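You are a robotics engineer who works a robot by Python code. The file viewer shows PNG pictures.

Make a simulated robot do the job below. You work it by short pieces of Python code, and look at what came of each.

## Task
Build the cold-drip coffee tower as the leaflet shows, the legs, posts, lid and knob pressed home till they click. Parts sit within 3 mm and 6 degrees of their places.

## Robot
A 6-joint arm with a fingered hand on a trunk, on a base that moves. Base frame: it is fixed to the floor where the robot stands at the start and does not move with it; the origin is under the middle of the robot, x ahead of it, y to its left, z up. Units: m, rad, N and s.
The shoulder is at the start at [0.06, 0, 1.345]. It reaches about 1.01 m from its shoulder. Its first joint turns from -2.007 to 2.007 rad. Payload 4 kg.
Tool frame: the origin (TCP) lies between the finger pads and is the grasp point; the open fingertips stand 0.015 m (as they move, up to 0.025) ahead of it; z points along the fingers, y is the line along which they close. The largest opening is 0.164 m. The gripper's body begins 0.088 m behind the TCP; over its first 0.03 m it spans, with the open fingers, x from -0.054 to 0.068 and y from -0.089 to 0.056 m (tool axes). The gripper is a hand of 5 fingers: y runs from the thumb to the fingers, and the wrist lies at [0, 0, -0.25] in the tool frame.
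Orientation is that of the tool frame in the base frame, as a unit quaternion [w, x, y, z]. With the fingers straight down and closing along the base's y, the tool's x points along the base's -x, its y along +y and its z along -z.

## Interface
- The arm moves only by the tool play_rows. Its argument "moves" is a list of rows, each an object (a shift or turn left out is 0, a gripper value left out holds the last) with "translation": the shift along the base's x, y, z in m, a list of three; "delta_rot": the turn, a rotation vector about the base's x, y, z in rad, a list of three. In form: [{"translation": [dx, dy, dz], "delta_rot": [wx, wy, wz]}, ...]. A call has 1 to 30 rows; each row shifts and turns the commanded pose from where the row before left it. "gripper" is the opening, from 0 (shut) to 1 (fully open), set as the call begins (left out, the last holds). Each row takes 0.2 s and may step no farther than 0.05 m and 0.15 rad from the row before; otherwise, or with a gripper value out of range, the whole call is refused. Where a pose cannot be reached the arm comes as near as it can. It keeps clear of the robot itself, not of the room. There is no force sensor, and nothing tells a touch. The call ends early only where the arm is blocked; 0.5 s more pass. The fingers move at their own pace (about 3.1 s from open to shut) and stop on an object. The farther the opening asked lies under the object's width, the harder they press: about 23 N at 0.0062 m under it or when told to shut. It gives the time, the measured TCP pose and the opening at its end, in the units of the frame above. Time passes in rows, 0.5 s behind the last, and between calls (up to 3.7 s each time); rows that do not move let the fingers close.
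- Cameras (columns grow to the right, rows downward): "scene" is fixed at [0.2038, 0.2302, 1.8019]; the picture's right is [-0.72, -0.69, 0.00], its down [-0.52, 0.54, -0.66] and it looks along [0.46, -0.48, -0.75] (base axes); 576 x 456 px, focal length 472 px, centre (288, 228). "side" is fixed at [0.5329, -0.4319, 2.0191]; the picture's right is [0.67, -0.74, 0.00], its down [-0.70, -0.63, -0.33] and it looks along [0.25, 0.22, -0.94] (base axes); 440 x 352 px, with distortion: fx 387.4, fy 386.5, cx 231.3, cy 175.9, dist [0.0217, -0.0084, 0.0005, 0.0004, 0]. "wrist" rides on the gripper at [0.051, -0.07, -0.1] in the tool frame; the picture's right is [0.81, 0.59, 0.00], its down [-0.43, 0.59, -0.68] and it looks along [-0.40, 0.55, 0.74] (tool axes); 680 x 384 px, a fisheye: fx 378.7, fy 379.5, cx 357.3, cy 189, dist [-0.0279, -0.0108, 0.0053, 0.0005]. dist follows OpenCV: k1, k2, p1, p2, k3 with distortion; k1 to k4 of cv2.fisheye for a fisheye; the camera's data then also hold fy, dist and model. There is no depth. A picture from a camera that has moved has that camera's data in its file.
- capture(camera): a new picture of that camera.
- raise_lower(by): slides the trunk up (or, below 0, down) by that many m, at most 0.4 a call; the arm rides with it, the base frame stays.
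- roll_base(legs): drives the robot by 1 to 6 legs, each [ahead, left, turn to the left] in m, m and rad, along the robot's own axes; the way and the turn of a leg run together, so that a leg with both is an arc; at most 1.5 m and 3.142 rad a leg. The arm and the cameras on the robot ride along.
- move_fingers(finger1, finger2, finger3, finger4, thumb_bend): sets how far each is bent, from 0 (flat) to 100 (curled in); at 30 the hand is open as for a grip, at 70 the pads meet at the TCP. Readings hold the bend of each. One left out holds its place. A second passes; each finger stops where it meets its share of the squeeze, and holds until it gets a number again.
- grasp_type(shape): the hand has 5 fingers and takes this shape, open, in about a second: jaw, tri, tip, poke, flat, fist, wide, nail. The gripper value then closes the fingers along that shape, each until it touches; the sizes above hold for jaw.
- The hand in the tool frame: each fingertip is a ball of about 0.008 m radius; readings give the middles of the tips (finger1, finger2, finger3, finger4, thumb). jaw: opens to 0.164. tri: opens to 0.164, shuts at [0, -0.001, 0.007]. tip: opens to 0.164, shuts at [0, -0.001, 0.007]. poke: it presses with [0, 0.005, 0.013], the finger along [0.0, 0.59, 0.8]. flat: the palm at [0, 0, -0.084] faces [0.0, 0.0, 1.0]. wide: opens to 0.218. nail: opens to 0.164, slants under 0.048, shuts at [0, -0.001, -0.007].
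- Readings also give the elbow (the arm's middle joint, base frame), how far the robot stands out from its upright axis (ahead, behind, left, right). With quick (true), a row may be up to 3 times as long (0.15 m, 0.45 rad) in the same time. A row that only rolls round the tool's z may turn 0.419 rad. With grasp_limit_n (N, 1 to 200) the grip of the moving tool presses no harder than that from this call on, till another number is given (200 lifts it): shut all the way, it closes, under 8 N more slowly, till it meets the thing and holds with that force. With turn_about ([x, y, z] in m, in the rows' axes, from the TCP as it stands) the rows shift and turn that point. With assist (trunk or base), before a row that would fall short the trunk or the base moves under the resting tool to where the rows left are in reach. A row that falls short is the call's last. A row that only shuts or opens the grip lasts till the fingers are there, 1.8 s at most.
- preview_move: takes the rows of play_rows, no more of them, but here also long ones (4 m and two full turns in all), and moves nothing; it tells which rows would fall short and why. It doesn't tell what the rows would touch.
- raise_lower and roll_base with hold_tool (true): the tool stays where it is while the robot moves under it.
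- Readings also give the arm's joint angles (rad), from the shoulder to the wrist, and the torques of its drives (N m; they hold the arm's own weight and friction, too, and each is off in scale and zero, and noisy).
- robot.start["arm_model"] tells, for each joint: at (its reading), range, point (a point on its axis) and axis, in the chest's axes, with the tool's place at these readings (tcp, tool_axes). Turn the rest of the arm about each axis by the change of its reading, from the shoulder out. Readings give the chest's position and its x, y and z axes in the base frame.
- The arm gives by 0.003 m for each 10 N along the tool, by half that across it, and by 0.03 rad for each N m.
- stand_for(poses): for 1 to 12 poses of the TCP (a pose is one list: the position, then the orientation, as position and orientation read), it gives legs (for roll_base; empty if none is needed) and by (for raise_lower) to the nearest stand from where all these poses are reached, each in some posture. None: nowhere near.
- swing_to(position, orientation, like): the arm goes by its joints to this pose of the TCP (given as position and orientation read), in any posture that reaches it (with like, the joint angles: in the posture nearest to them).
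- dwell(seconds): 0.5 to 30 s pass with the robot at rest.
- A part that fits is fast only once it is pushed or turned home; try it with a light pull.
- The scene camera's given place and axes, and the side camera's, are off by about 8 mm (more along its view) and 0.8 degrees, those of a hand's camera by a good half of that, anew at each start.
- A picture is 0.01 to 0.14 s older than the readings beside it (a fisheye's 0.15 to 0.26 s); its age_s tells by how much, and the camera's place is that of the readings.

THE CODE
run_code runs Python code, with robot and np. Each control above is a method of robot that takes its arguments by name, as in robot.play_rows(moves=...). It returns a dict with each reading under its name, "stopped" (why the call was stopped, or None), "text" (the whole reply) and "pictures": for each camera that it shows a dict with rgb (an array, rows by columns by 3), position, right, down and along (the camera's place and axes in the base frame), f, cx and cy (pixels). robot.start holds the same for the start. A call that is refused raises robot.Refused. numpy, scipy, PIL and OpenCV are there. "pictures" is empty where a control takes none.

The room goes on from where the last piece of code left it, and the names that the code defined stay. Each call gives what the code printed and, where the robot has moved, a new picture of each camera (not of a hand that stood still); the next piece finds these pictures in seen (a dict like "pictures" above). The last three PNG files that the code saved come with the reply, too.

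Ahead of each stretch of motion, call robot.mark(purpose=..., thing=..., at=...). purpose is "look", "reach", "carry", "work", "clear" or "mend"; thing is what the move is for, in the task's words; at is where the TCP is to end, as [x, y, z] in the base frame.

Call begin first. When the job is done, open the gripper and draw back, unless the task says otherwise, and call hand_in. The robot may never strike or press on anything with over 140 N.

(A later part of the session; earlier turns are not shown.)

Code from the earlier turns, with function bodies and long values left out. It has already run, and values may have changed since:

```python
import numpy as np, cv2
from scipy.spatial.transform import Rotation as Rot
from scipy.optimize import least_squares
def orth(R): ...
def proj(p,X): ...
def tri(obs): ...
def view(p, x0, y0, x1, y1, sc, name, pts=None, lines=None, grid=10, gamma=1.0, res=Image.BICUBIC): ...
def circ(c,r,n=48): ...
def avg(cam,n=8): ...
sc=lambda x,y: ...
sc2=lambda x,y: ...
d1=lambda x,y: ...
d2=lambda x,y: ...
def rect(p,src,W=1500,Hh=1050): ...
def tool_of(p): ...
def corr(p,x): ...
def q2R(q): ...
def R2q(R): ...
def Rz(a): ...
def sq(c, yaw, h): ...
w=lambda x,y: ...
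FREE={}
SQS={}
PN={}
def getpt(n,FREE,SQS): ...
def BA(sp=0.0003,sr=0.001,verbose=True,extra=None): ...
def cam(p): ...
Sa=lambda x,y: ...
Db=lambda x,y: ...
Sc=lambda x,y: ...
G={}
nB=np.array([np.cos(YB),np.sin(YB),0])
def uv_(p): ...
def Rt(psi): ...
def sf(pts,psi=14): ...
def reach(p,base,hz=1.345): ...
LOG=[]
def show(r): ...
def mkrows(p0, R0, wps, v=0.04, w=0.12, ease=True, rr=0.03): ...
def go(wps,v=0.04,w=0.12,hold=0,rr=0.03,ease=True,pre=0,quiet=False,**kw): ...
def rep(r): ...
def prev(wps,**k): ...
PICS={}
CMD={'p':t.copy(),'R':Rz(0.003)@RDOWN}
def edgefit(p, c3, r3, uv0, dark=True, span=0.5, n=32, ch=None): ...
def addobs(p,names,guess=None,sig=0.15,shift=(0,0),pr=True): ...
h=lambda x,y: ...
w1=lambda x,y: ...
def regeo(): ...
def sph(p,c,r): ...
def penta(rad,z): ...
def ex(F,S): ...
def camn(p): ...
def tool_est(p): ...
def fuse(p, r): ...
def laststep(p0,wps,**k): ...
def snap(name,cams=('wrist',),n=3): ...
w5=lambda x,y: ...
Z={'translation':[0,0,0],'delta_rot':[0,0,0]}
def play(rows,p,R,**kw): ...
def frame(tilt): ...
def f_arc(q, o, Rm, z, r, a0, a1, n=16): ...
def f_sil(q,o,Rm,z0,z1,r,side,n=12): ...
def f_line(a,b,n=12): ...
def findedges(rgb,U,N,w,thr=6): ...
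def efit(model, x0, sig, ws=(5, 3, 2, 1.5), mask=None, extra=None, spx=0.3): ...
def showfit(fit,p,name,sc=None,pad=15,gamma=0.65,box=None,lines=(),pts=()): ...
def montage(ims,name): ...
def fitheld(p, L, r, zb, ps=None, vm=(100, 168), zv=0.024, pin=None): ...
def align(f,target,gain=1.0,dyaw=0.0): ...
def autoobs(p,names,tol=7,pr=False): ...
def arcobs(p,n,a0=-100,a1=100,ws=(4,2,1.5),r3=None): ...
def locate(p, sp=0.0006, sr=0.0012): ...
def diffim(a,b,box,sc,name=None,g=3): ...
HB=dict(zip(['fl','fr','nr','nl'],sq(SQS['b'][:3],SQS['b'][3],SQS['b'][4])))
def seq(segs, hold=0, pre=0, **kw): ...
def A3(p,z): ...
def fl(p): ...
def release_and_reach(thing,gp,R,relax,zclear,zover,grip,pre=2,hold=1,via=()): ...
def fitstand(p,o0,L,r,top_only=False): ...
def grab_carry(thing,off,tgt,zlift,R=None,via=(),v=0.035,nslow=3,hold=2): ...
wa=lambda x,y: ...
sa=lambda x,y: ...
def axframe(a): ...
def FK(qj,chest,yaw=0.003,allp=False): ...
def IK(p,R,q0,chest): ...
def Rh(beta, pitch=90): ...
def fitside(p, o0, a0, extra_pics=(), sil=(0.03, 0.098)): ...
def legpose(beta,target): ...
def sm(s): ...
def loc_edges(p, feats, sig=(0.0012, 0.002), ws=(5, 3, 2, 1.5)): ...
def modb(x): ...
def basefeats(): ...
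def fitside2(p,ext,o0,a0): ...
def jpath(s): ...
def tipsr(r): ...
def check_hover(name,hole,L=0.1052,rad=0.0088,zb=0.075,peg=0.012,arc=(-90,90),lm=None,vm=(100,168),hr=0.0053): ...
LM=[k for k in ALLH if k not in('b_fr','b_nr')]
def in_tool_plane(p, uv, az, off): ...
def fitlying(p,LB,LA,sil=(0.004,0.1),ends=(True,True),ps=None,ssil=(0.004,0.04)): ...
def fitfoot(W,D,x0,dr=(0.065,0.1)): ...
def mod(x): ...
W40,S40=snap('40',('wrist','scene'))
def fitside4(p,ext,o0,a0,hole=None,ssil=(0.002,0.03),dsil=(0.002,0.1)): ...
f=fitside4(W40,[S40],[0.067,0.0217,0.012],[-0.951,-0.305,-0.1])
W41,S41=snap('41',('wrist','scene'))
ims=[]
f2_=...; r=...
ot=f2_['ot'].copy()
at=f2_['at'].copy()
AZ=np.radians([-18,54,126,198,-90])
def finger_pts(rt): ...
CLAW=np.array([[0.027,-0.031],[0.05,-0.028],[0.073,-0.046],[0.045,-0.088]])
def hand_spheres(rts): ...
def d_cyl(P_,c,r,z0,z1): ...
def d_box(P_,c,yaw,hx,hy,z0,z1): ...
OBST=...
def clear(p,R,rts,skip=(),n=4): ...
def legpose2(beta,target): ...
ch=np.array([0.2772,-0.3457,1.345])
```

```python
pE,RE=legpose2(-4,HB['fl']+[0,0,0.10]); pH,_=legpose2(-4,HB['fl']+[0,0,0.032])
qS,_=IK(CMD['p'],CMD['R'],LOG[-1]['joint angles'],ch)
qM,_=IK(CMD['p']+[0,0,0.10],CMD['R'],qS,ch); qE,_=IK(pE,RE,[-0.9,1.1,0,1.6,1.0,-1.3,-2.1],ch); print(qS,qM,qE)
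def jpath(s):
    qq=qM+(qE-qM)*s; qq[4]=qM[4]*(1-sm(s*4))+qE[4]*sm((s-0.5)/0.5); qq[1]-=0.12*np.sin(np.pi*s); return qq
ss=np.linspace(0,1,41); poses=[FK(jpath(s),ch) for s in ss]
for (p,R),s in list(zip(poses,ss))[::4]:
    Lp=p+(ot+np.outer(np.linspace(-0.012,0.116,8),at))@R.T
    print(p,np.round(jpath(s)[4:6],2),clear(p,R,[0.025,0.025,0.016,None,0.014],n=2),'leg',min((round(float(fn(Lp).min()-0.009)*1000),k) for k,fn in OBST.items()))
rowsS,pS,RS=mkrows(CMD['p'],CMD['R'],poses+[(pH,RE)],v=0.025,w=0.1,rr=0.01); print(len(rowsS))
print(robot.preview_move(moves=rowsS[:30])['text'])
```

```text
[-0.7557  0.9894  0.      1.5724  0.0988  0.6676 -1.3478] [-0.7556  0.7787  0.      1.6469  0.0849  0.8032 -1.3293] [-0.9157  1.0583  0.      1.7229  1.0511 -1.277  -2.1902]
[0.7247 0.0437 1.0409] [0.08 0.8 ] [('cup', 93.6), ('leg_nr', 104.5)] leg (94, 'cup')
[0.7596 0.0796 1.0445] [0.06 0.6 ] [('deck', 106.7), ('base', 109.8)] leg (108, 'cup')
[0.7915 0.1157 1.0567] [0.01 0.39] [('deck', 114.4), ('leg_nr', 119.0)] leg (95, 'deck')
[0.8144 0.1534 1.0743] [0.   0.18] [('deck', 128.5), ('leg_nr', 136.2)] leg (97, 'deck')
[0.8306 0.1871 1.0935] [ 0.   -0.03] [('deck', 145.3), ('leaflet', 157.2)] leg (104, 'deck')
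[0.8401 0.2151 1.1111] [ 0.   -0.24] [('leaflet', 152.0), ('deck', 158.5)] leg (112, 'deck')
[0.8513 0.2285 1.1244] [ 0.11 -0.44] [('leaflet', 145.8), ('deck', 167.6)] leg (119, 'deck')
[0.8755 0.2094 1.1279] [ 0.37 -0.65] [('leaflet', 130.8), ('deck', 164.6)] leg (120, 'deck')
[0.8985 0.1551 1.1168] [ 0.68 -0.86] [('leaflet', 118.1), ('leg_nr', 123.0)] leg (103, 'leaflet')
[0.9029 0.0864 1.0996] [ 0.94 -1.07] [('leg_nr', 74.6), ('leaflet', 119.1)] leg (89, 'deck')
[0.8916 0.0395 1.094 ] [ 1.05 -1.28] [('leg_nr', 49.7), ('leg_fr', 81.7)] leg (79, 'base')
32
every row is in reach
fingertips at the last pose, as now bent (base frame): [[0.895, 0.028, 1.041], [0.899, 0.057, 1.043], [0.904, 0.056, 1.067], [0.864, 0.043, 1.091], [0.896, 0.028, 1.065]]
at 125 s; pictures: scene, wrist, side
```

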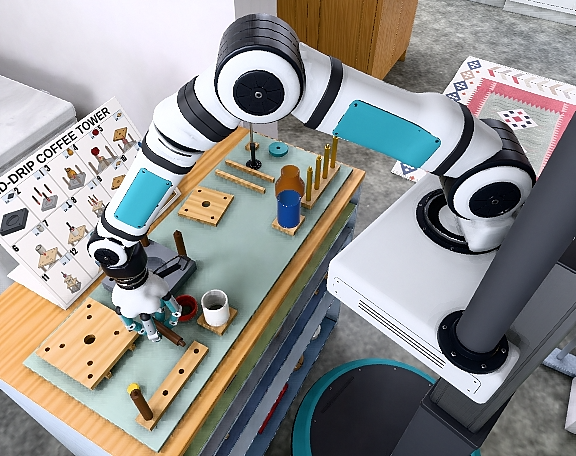

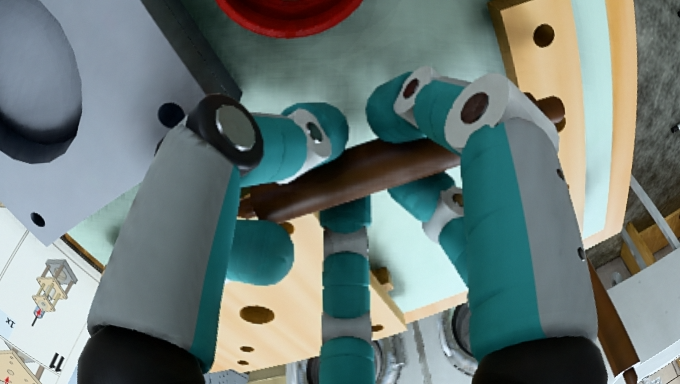

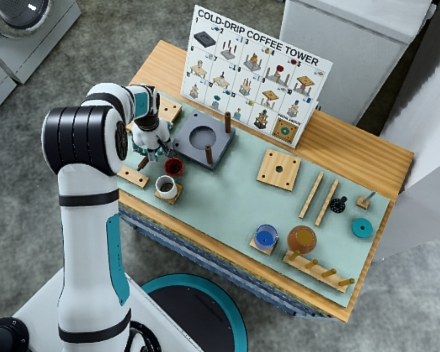

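```python
def wristpath(pa,pb,qa,qb,f5,n=41,bump=0.03):
    poses=[]; x=qa[[0,1,3]].copy(); Q=[]
    for s in np.linspace(0,1,n):
        pt=pa+(pb-pa)*sm(s)*0.5+(pb-pa)*s*0.5+[0,0,bump*np.sin(np.pi*s)]; qq=qa+(qb-qa)*s; qq[4]=f5(s)
        def g(x): qq[[0,1,3]]=x; return FK(qq,ch)[0]-pt
        x=least_squares(g,x).x; g(x); poses.append(FK(qq,ch)); Q.append(qq.copy())
    return poses,np.array(Q)
poses,Q=wristpath(CMD['p']+[0,0,0.10],pE,qM,qE,lambda s:qM[4]*(1-sm(s*4))+qE[4]*sm((s-0.48)/0.52))
worst=[]
for (p,R),qq in list(zip(poses,Q))[::4]:
    Lp=p+(ot+np.outer(np.linspace(-0.012,0.116,8),at))@R.T
    c_=clear(p,R,[0.025,0.025,0.016,None,0.014],n=1); l_=min((round(float(fn(Lp).min()-0.009)*1000),k) for k,fn in OBST.items()); worst.append(min(c_[0][1],l_[0]))
    print(p,np.round(qq,2),c_,l_)
rowsS,pS,RS=mkrows(CMD['p'],CMD['R'],poses+[(pH,RE)],v=0.027,w=0.11,rr=0.01); print(len(rowsS))
pv=robot.preview_move(moves=rowsS[:30])['text']; print(pv)
assert pv.startswith('every row') and min(worst)>25 and len(rowsS)<=28
robot.mark(purpose='mend',thing='fallen third leg',at=fl(pH-[0,0,0.032]))
r=play(rowsS+[Z]*2,pS,RS); print(r['fingertips'])
W43,S43,D43=snap('43',('wrist','scene','side'))
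t,R=tool_of(W43); o=t+R@ot; Rm=axframe(R@at); ims=[]
for p,box,s_ in ((S43,(80,230,150,300),9),(D43,(165,75,225,135),10)):
    qq=cam(p); ims.append(view(p,*box,s_,None,lines=[proj(qq,f_sil(qq,o,Rm,0,0.1052,0.0088,s)) for s in (1,-1)]+[proj(qq,circ(o,0.0088)),proj(qq,circ(HB['fl'],0.0053))],gamma=0.7))
montage(ims,'a.png'); qq=cam(W43); C,H=basefeats()
view(W43,380,0,680,240,4,'b.png',grid=20,lines=[proj(qq,f_sil(qq,o,Rm,0,0.1052,0.0088,s)) for s in (1,-1)]+[proj(qq,circ(o,0.0088)),proj(qq,circ(HB['fl'],0.0053)),proj(qq,f_line(C[0],C[0]*0.5+C[1]*0.5)),proj(qq,f_line(C[0],C[0]*0.5+C[3]*0.5))],gamma=0.7)
```

```text
[0.7247 0.0437 1.0409] [-0.76  0.78  0.    1.65  0.08  0.8  -1.33] [('cup', 93.6)] (94, 'cup')
[0.7353 0.0434 1.0536] [-0.76  0.68  0.    1.78  0.06  0.6  -1.42] [('cup', 101.5)] (87, 'cup')
[0.75   0.043  1.0666] [-0.75  0.61  0.    1.89  0.01  0.39 -1.5 ] [('leg_nr', 104.4)] (83, 'cup')
[0.7677 0.0426 1.0789] [-0.73  0.57  0.    1.98  0.    0.18 -1.59] [('leg_nr', 106.0)] (86, 'cup')
[0.7874 0.0421 1.0894] [-0.71  0.55  0.    2.05  0.   -0.03 -1.67] [('leg_nr', 94.4)] (96, 'cup')
[0.8081 0.0416 1.0974] [-0.68  0.56  0.    2.09  0.   -0.24 -1.76] [('leg_nr', 83.6)] (103, 'base')
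[0.8288 0.0411 1.1026] [-0.69  0.6   0.    2.11  0.14 -0.44 -1.85] [('leg_nr', 79.4)] (101, 'base')
[0.8485 0.0406 1.1045] [-0.74  0.67  0.    2.1   0.41 -0.65 -1.93] [('leg_nr', 72.9)] (97, 'base')
[0.8662 0.0401 1.1035] [-0.81  0.77  0.    2.02  0.7  -0.86 -2.02] [('leg_nr', 62.3)] (92, 'base')
[0.8809 0.0398 1.0998] [-0.88  0.91  0.    1.88  0.95 -1.07 -2.1 ] [('leg_nr', 56.3)] (86, 'base')
[0.8916 0.0395 1.094 ] [-0.92  1.06  0.    1.72  1.05 -1.28 -2.19] [('leg_nr', 49.7)] (79, 'base')
26
every row is in reach
fingertips at the last pose, as now bent (base frame): [[0.895, 0.028, 1.006], [0.899, 0.057, 1.008], [0.903, 0.056, 1.032], [0.864, 0.043, 1.056], [0.896, 0.028, 1.03]]
t 130.7 cmd [0.8916 0.0395 1.026 ] read-cmd [0.8 0.5 0. ] rot [ 0.  -1.5 -4.7] gap 0.0105
   bend [62.0, 63.0, 67.0, 75.0, 67.0] tq [-0.94, -26.11, -0.33, -5.15, -0.43, -1.3, -0.11] q [-0.922, 1.23, 0.0, 1.593, 1.045, -1.302, -2.15] chest [0.2766, -0.3451, 1.3445]
[[0.0244, -0.0062, 0.0063], [0.0095, 0.0195, 0.0069], [-0.0098, 0.0077, 0.0077], [-0.0242, -0.0081, -0.0309], [-0.0004, -0.0146, 0.0068]]
   snap 43 cam-cmd [-0.1  1.4  0. ] rot [-0.5  0.8 -1.5]
at 131 s; pictures: scene, wrist, side, a.png, b.png
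```

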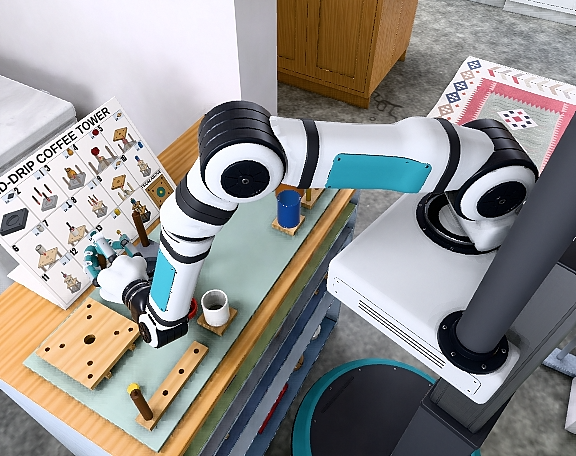

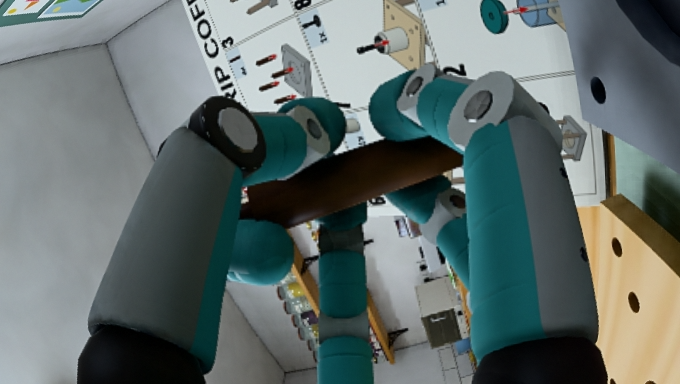

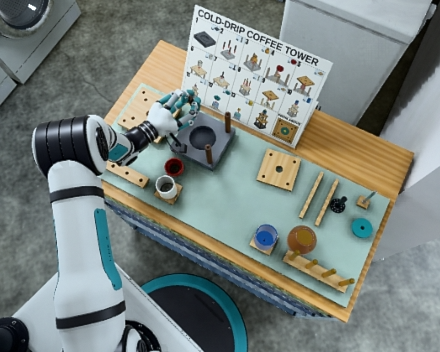

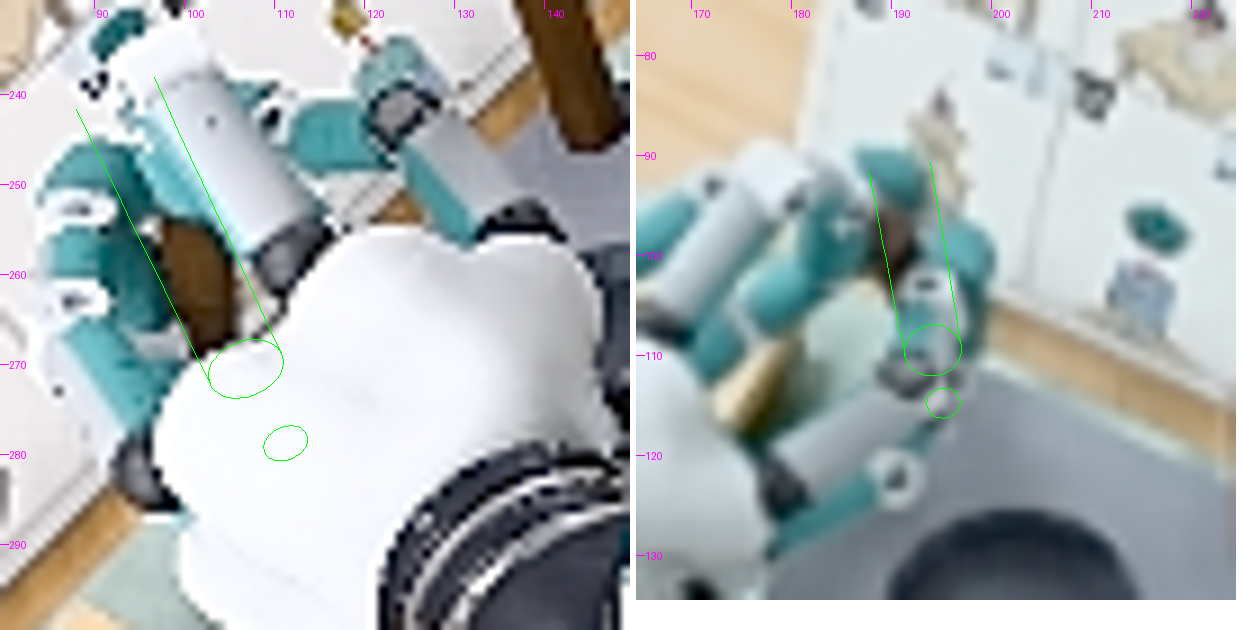

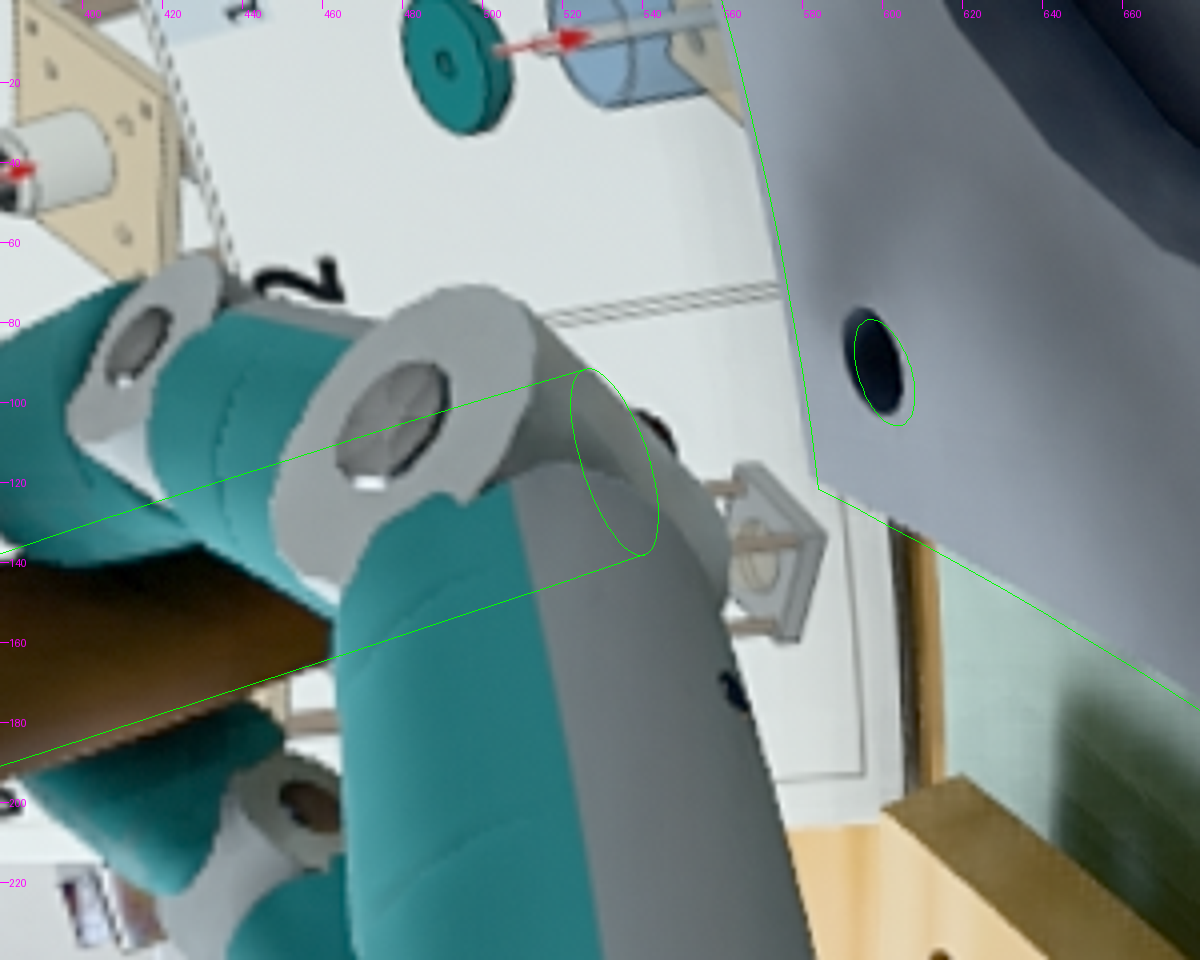

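```python
W=snap('W44',('wrist',)); S=snap('S44',('scene',)); D=snap('D44',('side',))
print(type(W), W.keys() if isinstance(W,dict) else len(W))
from PIL import Image
W=PICS['W44']; S=PICS['S44']; D=PICS['D44']
view(W,0,0,680,384,2,'w44.png',grid=50,gamma=0.7)
view(S,40,180,200,310,7,'s44.png',grid=10,gamma=0.7)
view(D,140,50,260,150,8,'d44.png',grid=10,gamma=0.7)
r=LOG[-1]; print(r['text'])
```

```text
snap W44 cam-cmd [-0.1  1.4  0. ] rot [-0.5  0.8 -1.5]
<class 'dict'> dict_keys(['position', 'right', 'down', 'along', 'f', 'cx', 'cy', 'fy', 'dist', 'model', 'age_s', 'rgb', 'name', 'cmd', 'read', 'raw'])
Traceback (most recent call last):
  File "code78", line 4, in <module>
    W=PICS['W44']; S=PICS['S44']; D=PICS['D44']
      ~~~~^^^^^^^
KeyError: 'W44'
at 131 s; pictures: none, as the robot has not moved
```

```python
print(list(PICS.keys())[-5:], W['name'],S['name'],D['name'])
view(W,0,0,680,384,2,'w44.png',grid=50,gamma=0.7)
view(S,40,180,200,310,7,'s44.png',grid=10,gamma=0.7)
view(D,140,50,260,150,8,'d44.png',grid=10,gamma=0.7)
r=LOG[-1]; print(r['text'])
```

```text
['S43', 'D43', 'WW44', 'SS44', 'DD44'] WW44 SS44 DD44
time_s: 130.7
position: [0.8924, 0.04, 1.026]
orientation: [0.658, -0.086, 0.737, -0.127]
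finger_gap: 0.0105
shape: fingers
bend: [62.0, 63.0, 67.0, 75.0, 67.0]
fingertips: [[0.0244, -0.0062, 0.0063], [0.0095, 0.0195, 0.0069], [-0.0098, 0.0077, 0.0077], [-0.0242, -0.0081, -0.0309], [-0.0004, -0.0146, 0.0068]]
joint angles: [-0.922, 1.23, 0.0, 1.593, 1.045, -1.302, -2.15]
joint torques: [-0.94, -26.11, -0.33, -5.15, -0.43, -1.3, -0.11]
elbow: [0.5421, -0.0731, 1.4233]
joints allow a turn about the tool's z of: [5.061, -0.873]
trunk travel left (down, up): [-0.873, 0.117]
robot x, y, heading: [0.2724, -0.3493, 0.002]
stands out: [0.638, 0.321, 0.459, 0.308]
chest position: [0.2766, -0.3451, 1.3445]
chest axes: [[1.0, 0.0, -0.0012], [0.0, 1.0, -0.0027], [0.0012, 0.0027, 1.0]]
at 131 s; pictures: w44.png, s44.png, d44.png
```

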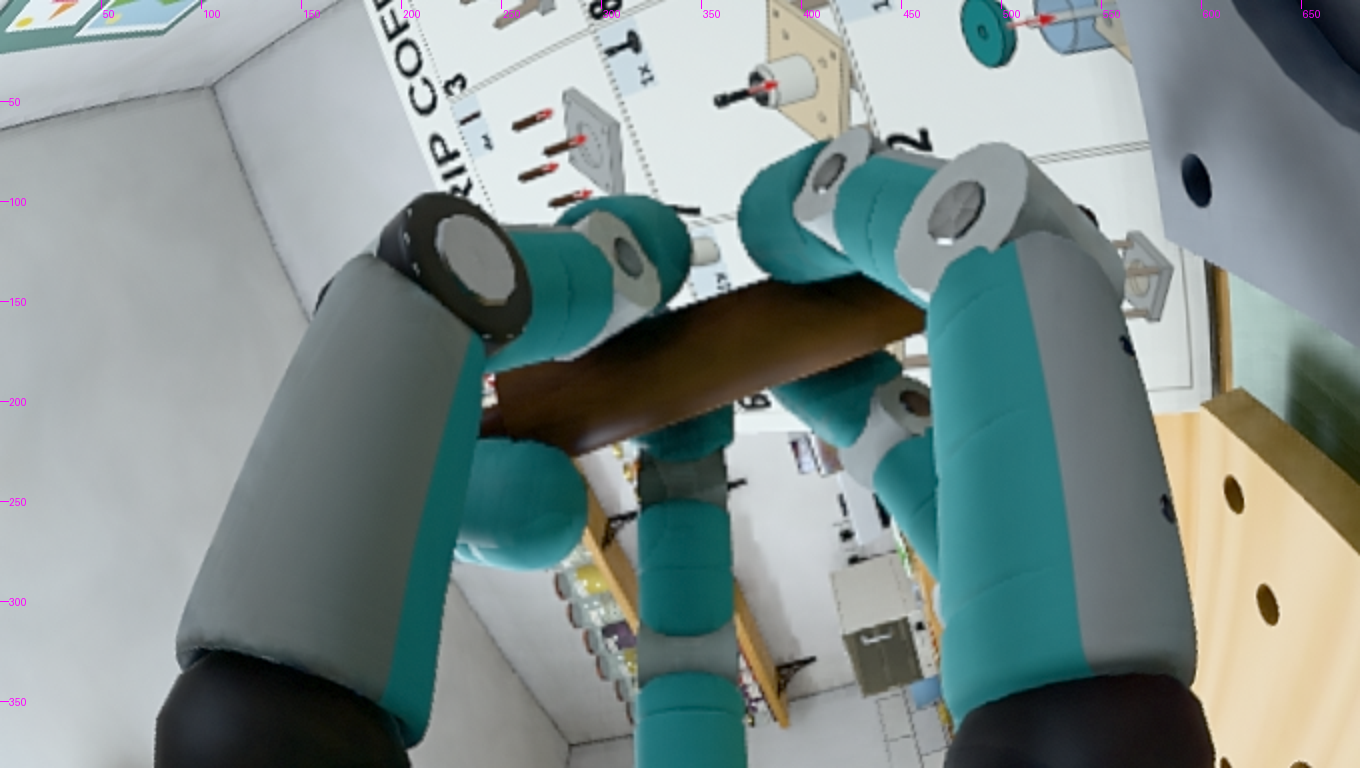

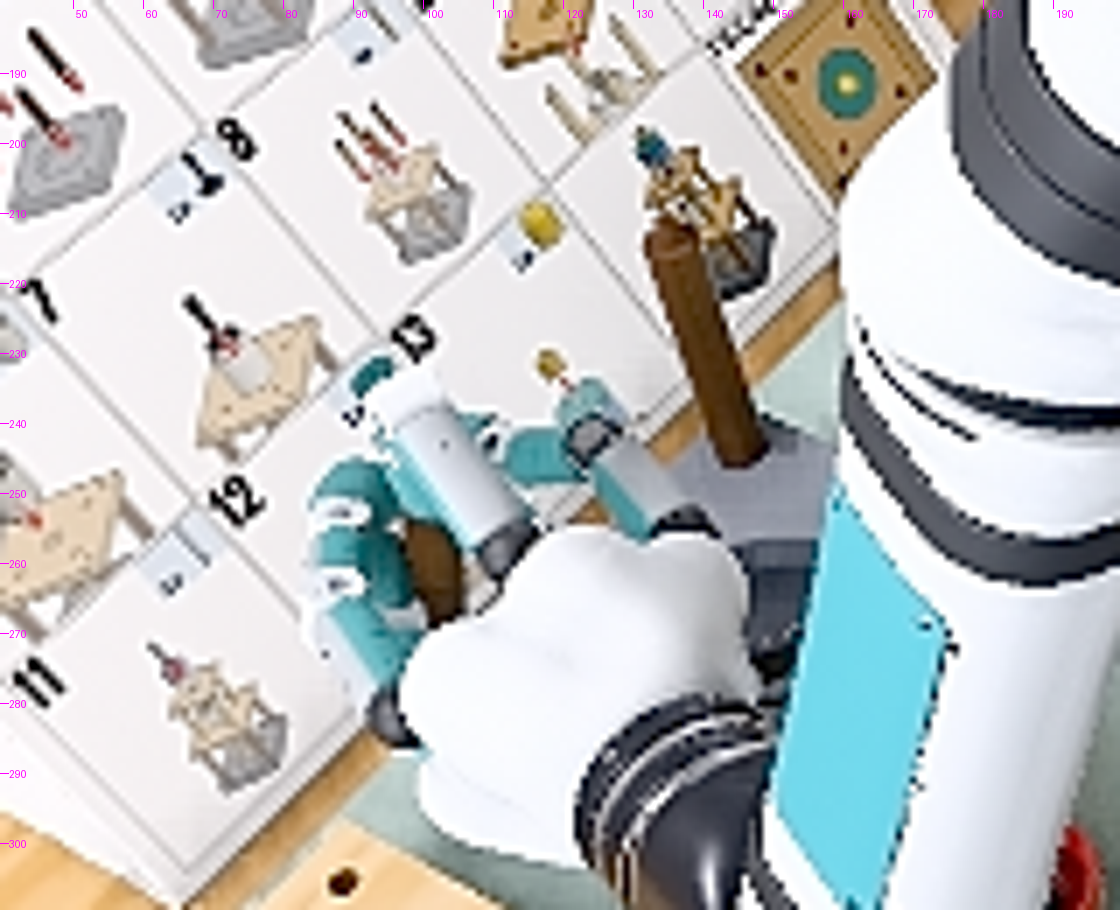

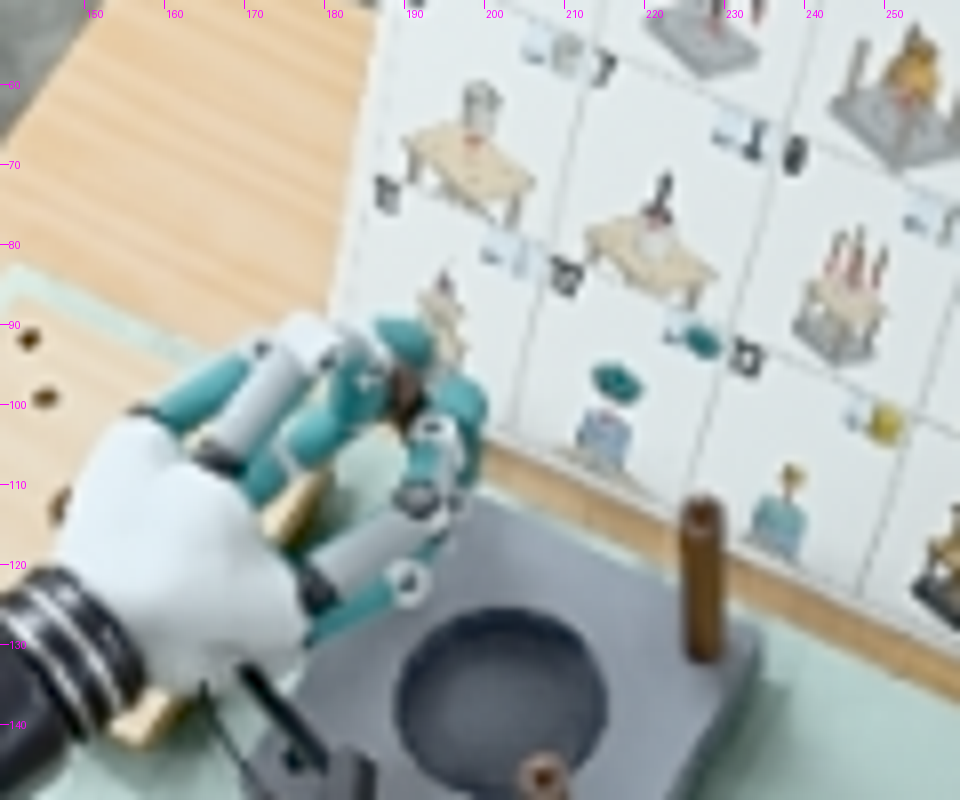

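```python
def legover(p,o,ax,L=0.1052,r=0.0088):
    q=camn(p) if p.get('model')=='fisheye' else cam(p)
    Rm=axframe(np.array(ax,float)); ls=[]
    for s in (1,-1):
        ls.append(f_sil(q,o,Rm,0,L,r,s,12)); ls.append(f_sil(q,o,Rm,-0.012,0,0.0048,s,4)); ls.append(f_sil(q,o,Rm,L,L+0.011,0.00375,s,4))
    ls.append(f_arc(q,o,Rm,0,r,-180,180,24)); ls.append(f_arc(q,o,Rm,L,r,-180,180,24))
    return q,ls
import inspect
print(ot,at)
for nm in ['W42_1','W43']:
    p=PICS[nm]; t,R=tool_est(p); q,ls=legover(p,t+R@np.array(ot),R@np.array(at))
    print(nm,t,[np.round(proj(q,l)[[0,-1]],1).tolist() for l in ls[:3]])
    im=Image.fromarray(np.uint8(255*(p['rgb'][80:260,200:600]/255.)**0.6)).resize((1600,720),Image.LANCZOS)
    from PIL import ImageDraw
    d=ImageDraw.Draw(im)
    for l in ls:
        uv=(proj(q,l)+0.5-[200,80])*4; d.line([tuple(x) for x in uv],fill=(255,0,255),width=1)
    im.save('o_%s.png'%nm)
```

```text
[0.067  0.0228 0.0104] [-0.9482 -0.3006 -0.103 ]
W42_1 [0.7241 0.0452 0.9406] [[[525.6, 91.8], [253.5, 181.8]], [[555.8, 94.3], [528.8, 102.4]], [[258.1, 194.6], [233.5, 203.3]]]
W43 [0.8919 0.0404 1.026 ] [[[525.6, 91.8], [253.5, 181.8]], [[555.8, 94.3], [528.8, 102.4]], [[258.1, 194.6], [233.5, 203.3]]]
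at 131 s; pictures: o_W42_1.png, o_W43.png
```

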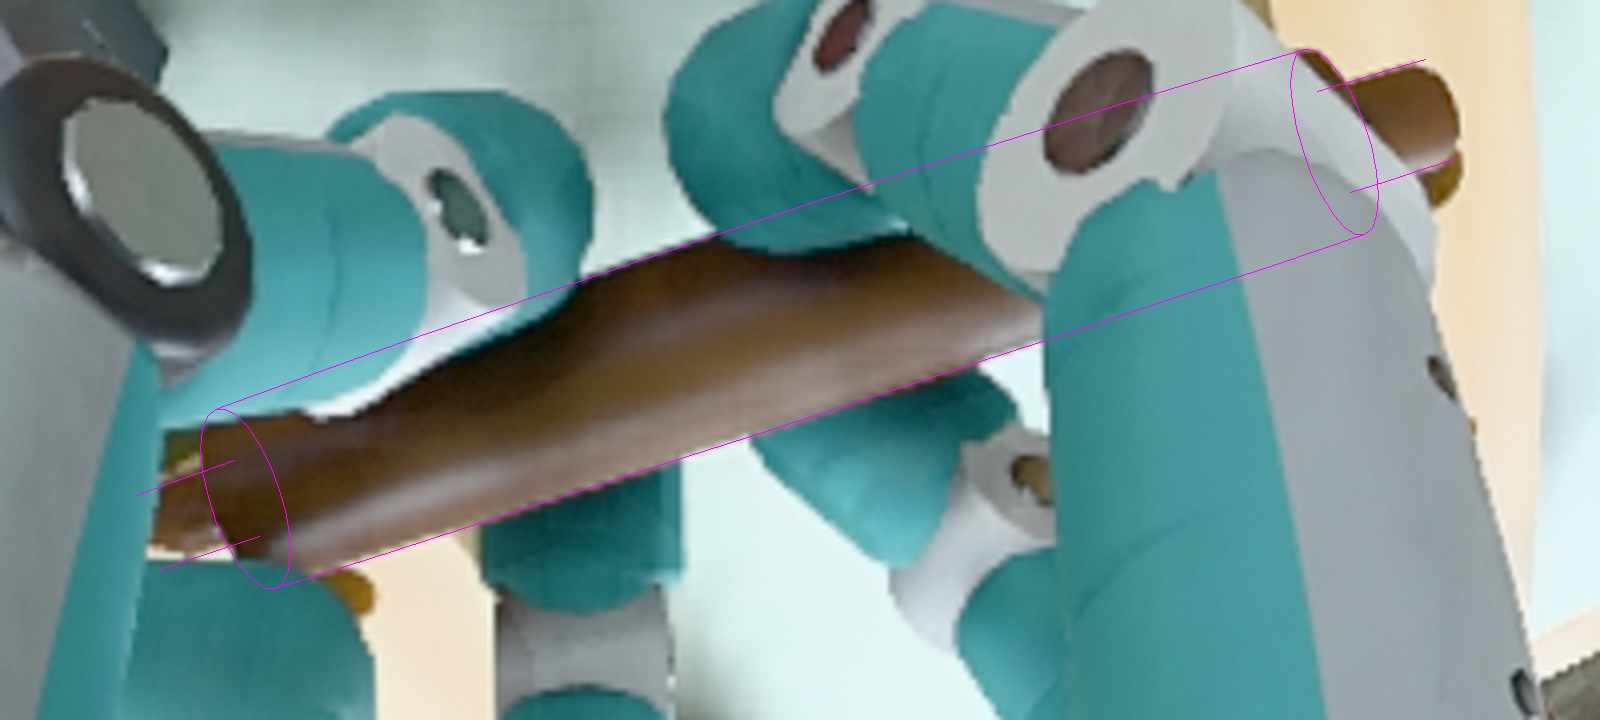

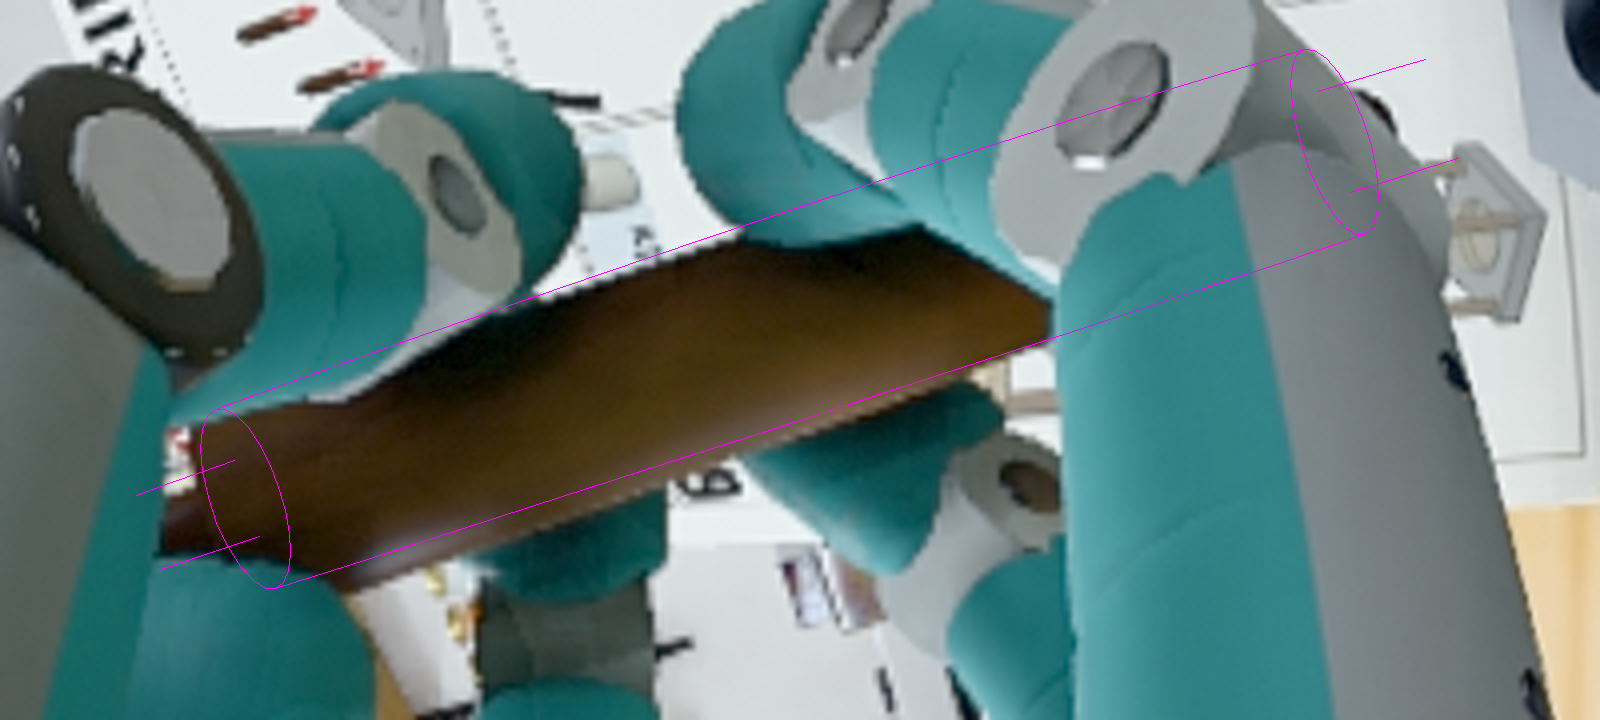

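```python
p=W
# sub-pixel outline points of the leg along picture columns
from scipy.ndimage import map_coordinates, gaussian_filter
img=p['rgb'].astype(float)
def edge_pts(img,pts,nrm,w=4,ch=None):
    out=[]
    for (u,v) in pts:
        s=np.linspace(-w,w,int(8*w)+1); uu=u+s*nrm[0]; vv=v+s*nrm[1]
        prof=np.stack([map_coordinates(img[...,c],[vv,uu],order=1) for c in range(3)],1)
        g=np.linalg.norm(np.gradient(prof,axis=0),axis=1); g=gaussian_filter(g,1.5); k=g.argmax()
        lo,hi=max(0,k-5),min(len(s),k+6); s0=(g[lo:hi]*s[lo:hi]).sum()/g[lo:hi].sum()
        out.append((u+s0*nrm[0],v+s0*nrm[1]))
    return np.array(out)
up=edge_pts(img,[(u,153.5-(u-335)*0.30) for u in range(337,383,4)],(0.3,0.95),3)
lo=edge_pts(img,[(u,228.5-(u-287)*0.355) for u in range(292,460,6)],(0.3,0.95),3)
print(np.round(up,1).tolist()); print(np.round(lo,1).tolist())
im=Image.fromarray(np.uint8(255*(p['rgb'][120:250,220:480]/255.)**0.5)).resize((1560,780),Image.LANCZOS); d=ImageDraw.Draw(im)
for (u,v) in list(up)+list(lo):
    x,y=(u+0.5-220)*6,(v+0.5-120)*6; d.ellipse([x-2,y-2,x+2,y+2],fill=(255,0,255))
im.save('a.png')
view(p,500,60,630,170,9,'b.png',grid=10,gamma=0.6)
```

```text
[[337.3, 153.8], [341.3, 152.5], [345.2, 151.0], [349.1, 149.5], [353.0, 148.2], [357.1, 147.4], [361.0, 145.7], [365.0, 144.5], [368.8, 142.7], [372.9, 141.8], [376.9, 140.7], [380.9, 139.4]]
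[[292.0, 226.6], [298.1, 224.9], [303.9, 222.1], [310.0, 220.3], [316.6, 220.2], [322.2, 216.6], [328.3, 215.0], [334.0, 211.7], [340.2, 210.3], [346.2, 208.2], [352.2, 206.2], [358.1, 203.6], [364.2, 201.7], [370.7, 201.4], [376.8, 199.3], [381.9, 194.5], [388.0, 192.6], [394.1, 191.0], [400.0, 188.3], [406.1, 186.5], [412.1, 184.6], [418.1, 182.3], [424.0, 179.9], [430.1, 178.1], [436.0, 175.6], [442.5, 175.1], [447.7, 170.4], [453.7, 168.4]]
at 131 s; pictures: a.png, b.png
```

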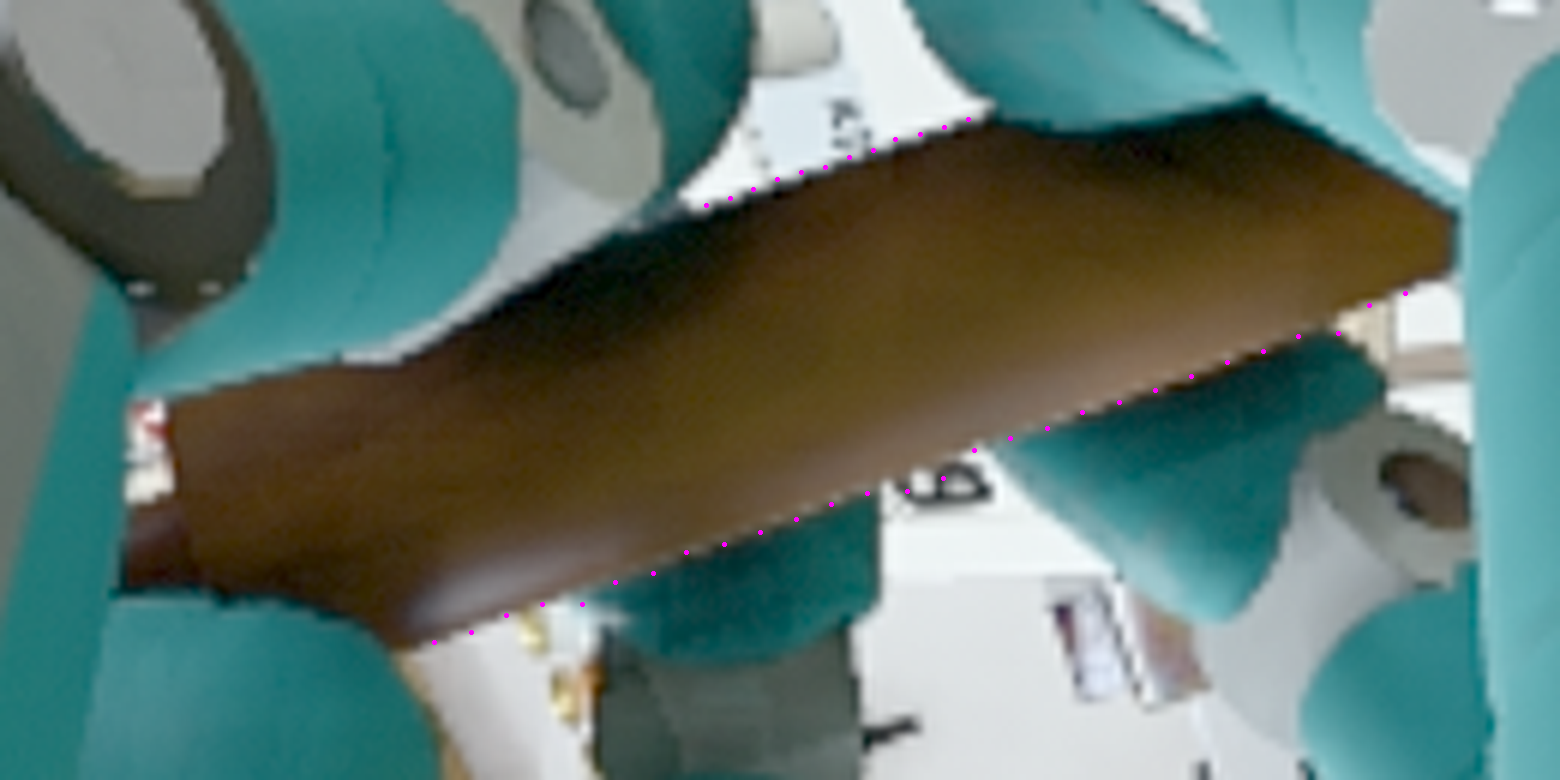

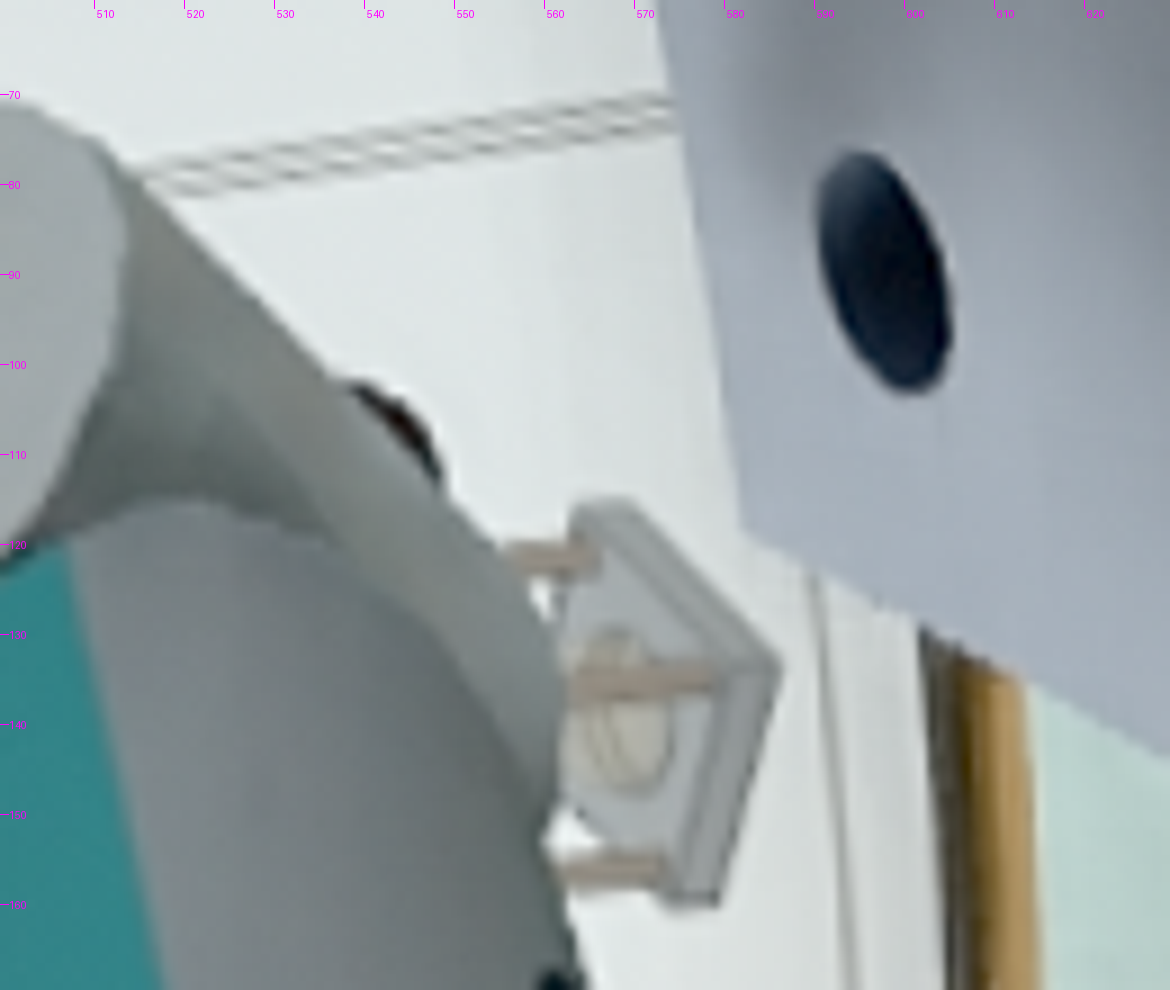

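```python
from scipy.optimize import least_squares
p=W
C,H=basefeats(); print(np.round(C,4),np.round(H,4))
q=cam(p)
print([np.round(proj(q,c[None])[0],1) for c in C])
hfl=np.array(list(HB['fl'][:2])+[0.9225]) if isinstance(HB,dict) else None
print(HB)
def distpoly(P,poly):
    a=poly[:-1]; b=poly[1:]; ab=b-a; out=[]
    for x in P:
        t=np.clip(((x-a)*ab).sum(1)/(ab*ab).sum(1),0,1); c=a+t[:,None]*ab; dd=np.linalg.norm(x-c,axis=1); k=dd.argmin()
        n=np.array([-ab[k,1],ab[k,0]])/np.linalg.norm(ab[k]); out.append(np.sign((x-c[k])@n)*dd[k])
    return np.array(out)
t,R=tool_est(p); R0=axframe(np.array(at,float))
toparc=edge_pts(img,[(248,190),(248.5,194),(249.3,198),(250,202)],(1,-0.15),2.5); print(toparc)
pin=edge_pts(img,[(242,204),(245,203),(247.5,202.5)],(0.3,0.95),2.5); print(pin)
lo2=np.array([x for k,x in enumerate(lo) if k not in (4,13,14,25)])
def pose(x): return t+R@x[:3], R@R0@frame(x[3:5])
o_,Rm_=pose(np.array(list(ot)+[0,0])); sg=1 if proj(q,f_sil(q,o_,Rm_,0,0.02,0.0088,1))[0,1]>proj(q,f_sil(q,o_,Rm_,0,0.02,0.0088,-1))[0,1] else -1
def res(x):
    o,Rm=pose(x)
    return np.concatenate([distpoly(up,proj(q,f_sil(q,o,Rm,0,0.105,0.0088,-sg,30))),distpoly(lo2,proj(q,f_sil(q,o,Rm,0,0.105,0.0088,sg,30))),
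        distpoly(toparc,proj(q,f_arc(q,o,Rm,0.1052,0.0088,-89,89,40))),distpoly(pin,proj(q,f_sil(q,o,Rm,0.1,0.116,0.00375,-sg,10)))])
s=least_squares(res,list(ot)+[0,0],loss='soft_l1',f_scale=0.5); o,Rm=pose(s.x)
print(s.x*1000,R.T@Rm[:,2],np.round(s.fun,1)); cov=np.linalg.inv(s.jac.T@s.jac)*0.3**2; print(np.sqrt(np.diag(cov))*1000)
print('world',o,Rm[:,2])
def overlay(p,ls,box,sc,name,gamma=0.6,q=None):
    q=q or (camn(p) if p.get('model')=='fisheye' else cam(p)); x0,y0,x1,y1=box
    im=Image.fromarray(np.uint8(255*(p['rgb'][y0:y1,x0:x1]/255.)**gamma)).resize(((x1-x0)*sc,(y1-y0)*sc),Image.LANCZOS); d=ImageDraw.Draw(im)
    for l in ls:
        uv=(proj(q,np.array(l))+0.5-[x0,y0])*sc; d.line([tuple(x) for x in uv],fill=(255,0,255),width=1)
    if name: im.save(name)
    return im
overlay(p,legover(p,o,Rm[:,2])[1],(200,70,600,250),4,'a.png')
overlay(S,legover(S,o,Rm[:,2])[1],(70,230,140,300),12,'b.png')
overlay(D,legover(D,o,Rm[:,2])[1],(165,80,215,130),16,'c.png')
```

```text
[[ 0.907   0.0612  0.9225]
 [ 0.9427 -0.0839  0.9225]
 [ 0.7976 -0.1197  0.9225]
 [ 0.7619  0.0255  0.9225]] [[ 0.8947  0.0408  0.9225]
 [ 0.9224 -0.0716  0.9225]
 [ 0.8099 -0.0993  0.9225]
 [ 0.7823  0.0132  0.9225]]
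[array([584.2, 121.8]), array([ 476.4, -195.6]), array([ 779.5, -641.6]), array([887.4, 357.6])]
{'fl': array([0.8947, 0.0408, 0.9225]), 'fr': array([ 0.9224, -0.0716,  0.9225]), 'nr': array([ 0.8099, -0.0993,  0.9225]), 'nl': array([0.7823, 0.0132, 0.9225])}
[[246.6807 190.1979]
 [246.5663 194.2901]
 [247.9135 198.208 ]
 [248.3507 202.2474]]
[[241.7032 203.06  ]
 [244.7737 202.2834]
 [247.1083 201.2596]]
[  64.6845   29.3715   18.4614 -229.036  -160.9015] [-0.84   -0.4381 -0.3202] [-0.2 -0.2  0.   0.2  0.2 -0.3  0.  -0.1  0.5  0.  -0.2 -0.1  0.3 -0.1  0.6  0.3 -0.2 -0.9  0.4 -0.3 -0.4 -0.5 -0.  -0.3  0.5  0.2 -0.3  0.2 -0.1 -0.3 -0.2
  0.1 -0.3  0.   0.9  0.7  0.6 -0.2  0.2 -0.4  0.2 -0.1  0.1]
[ 0.7578  0.6482  0.95   15.3127 12.2555]
world [0.9036 0.048  0.9539] [-0.2339 -0.1469  0.9611]
at 131 s; pictures: a.png, b.png, c.png
```

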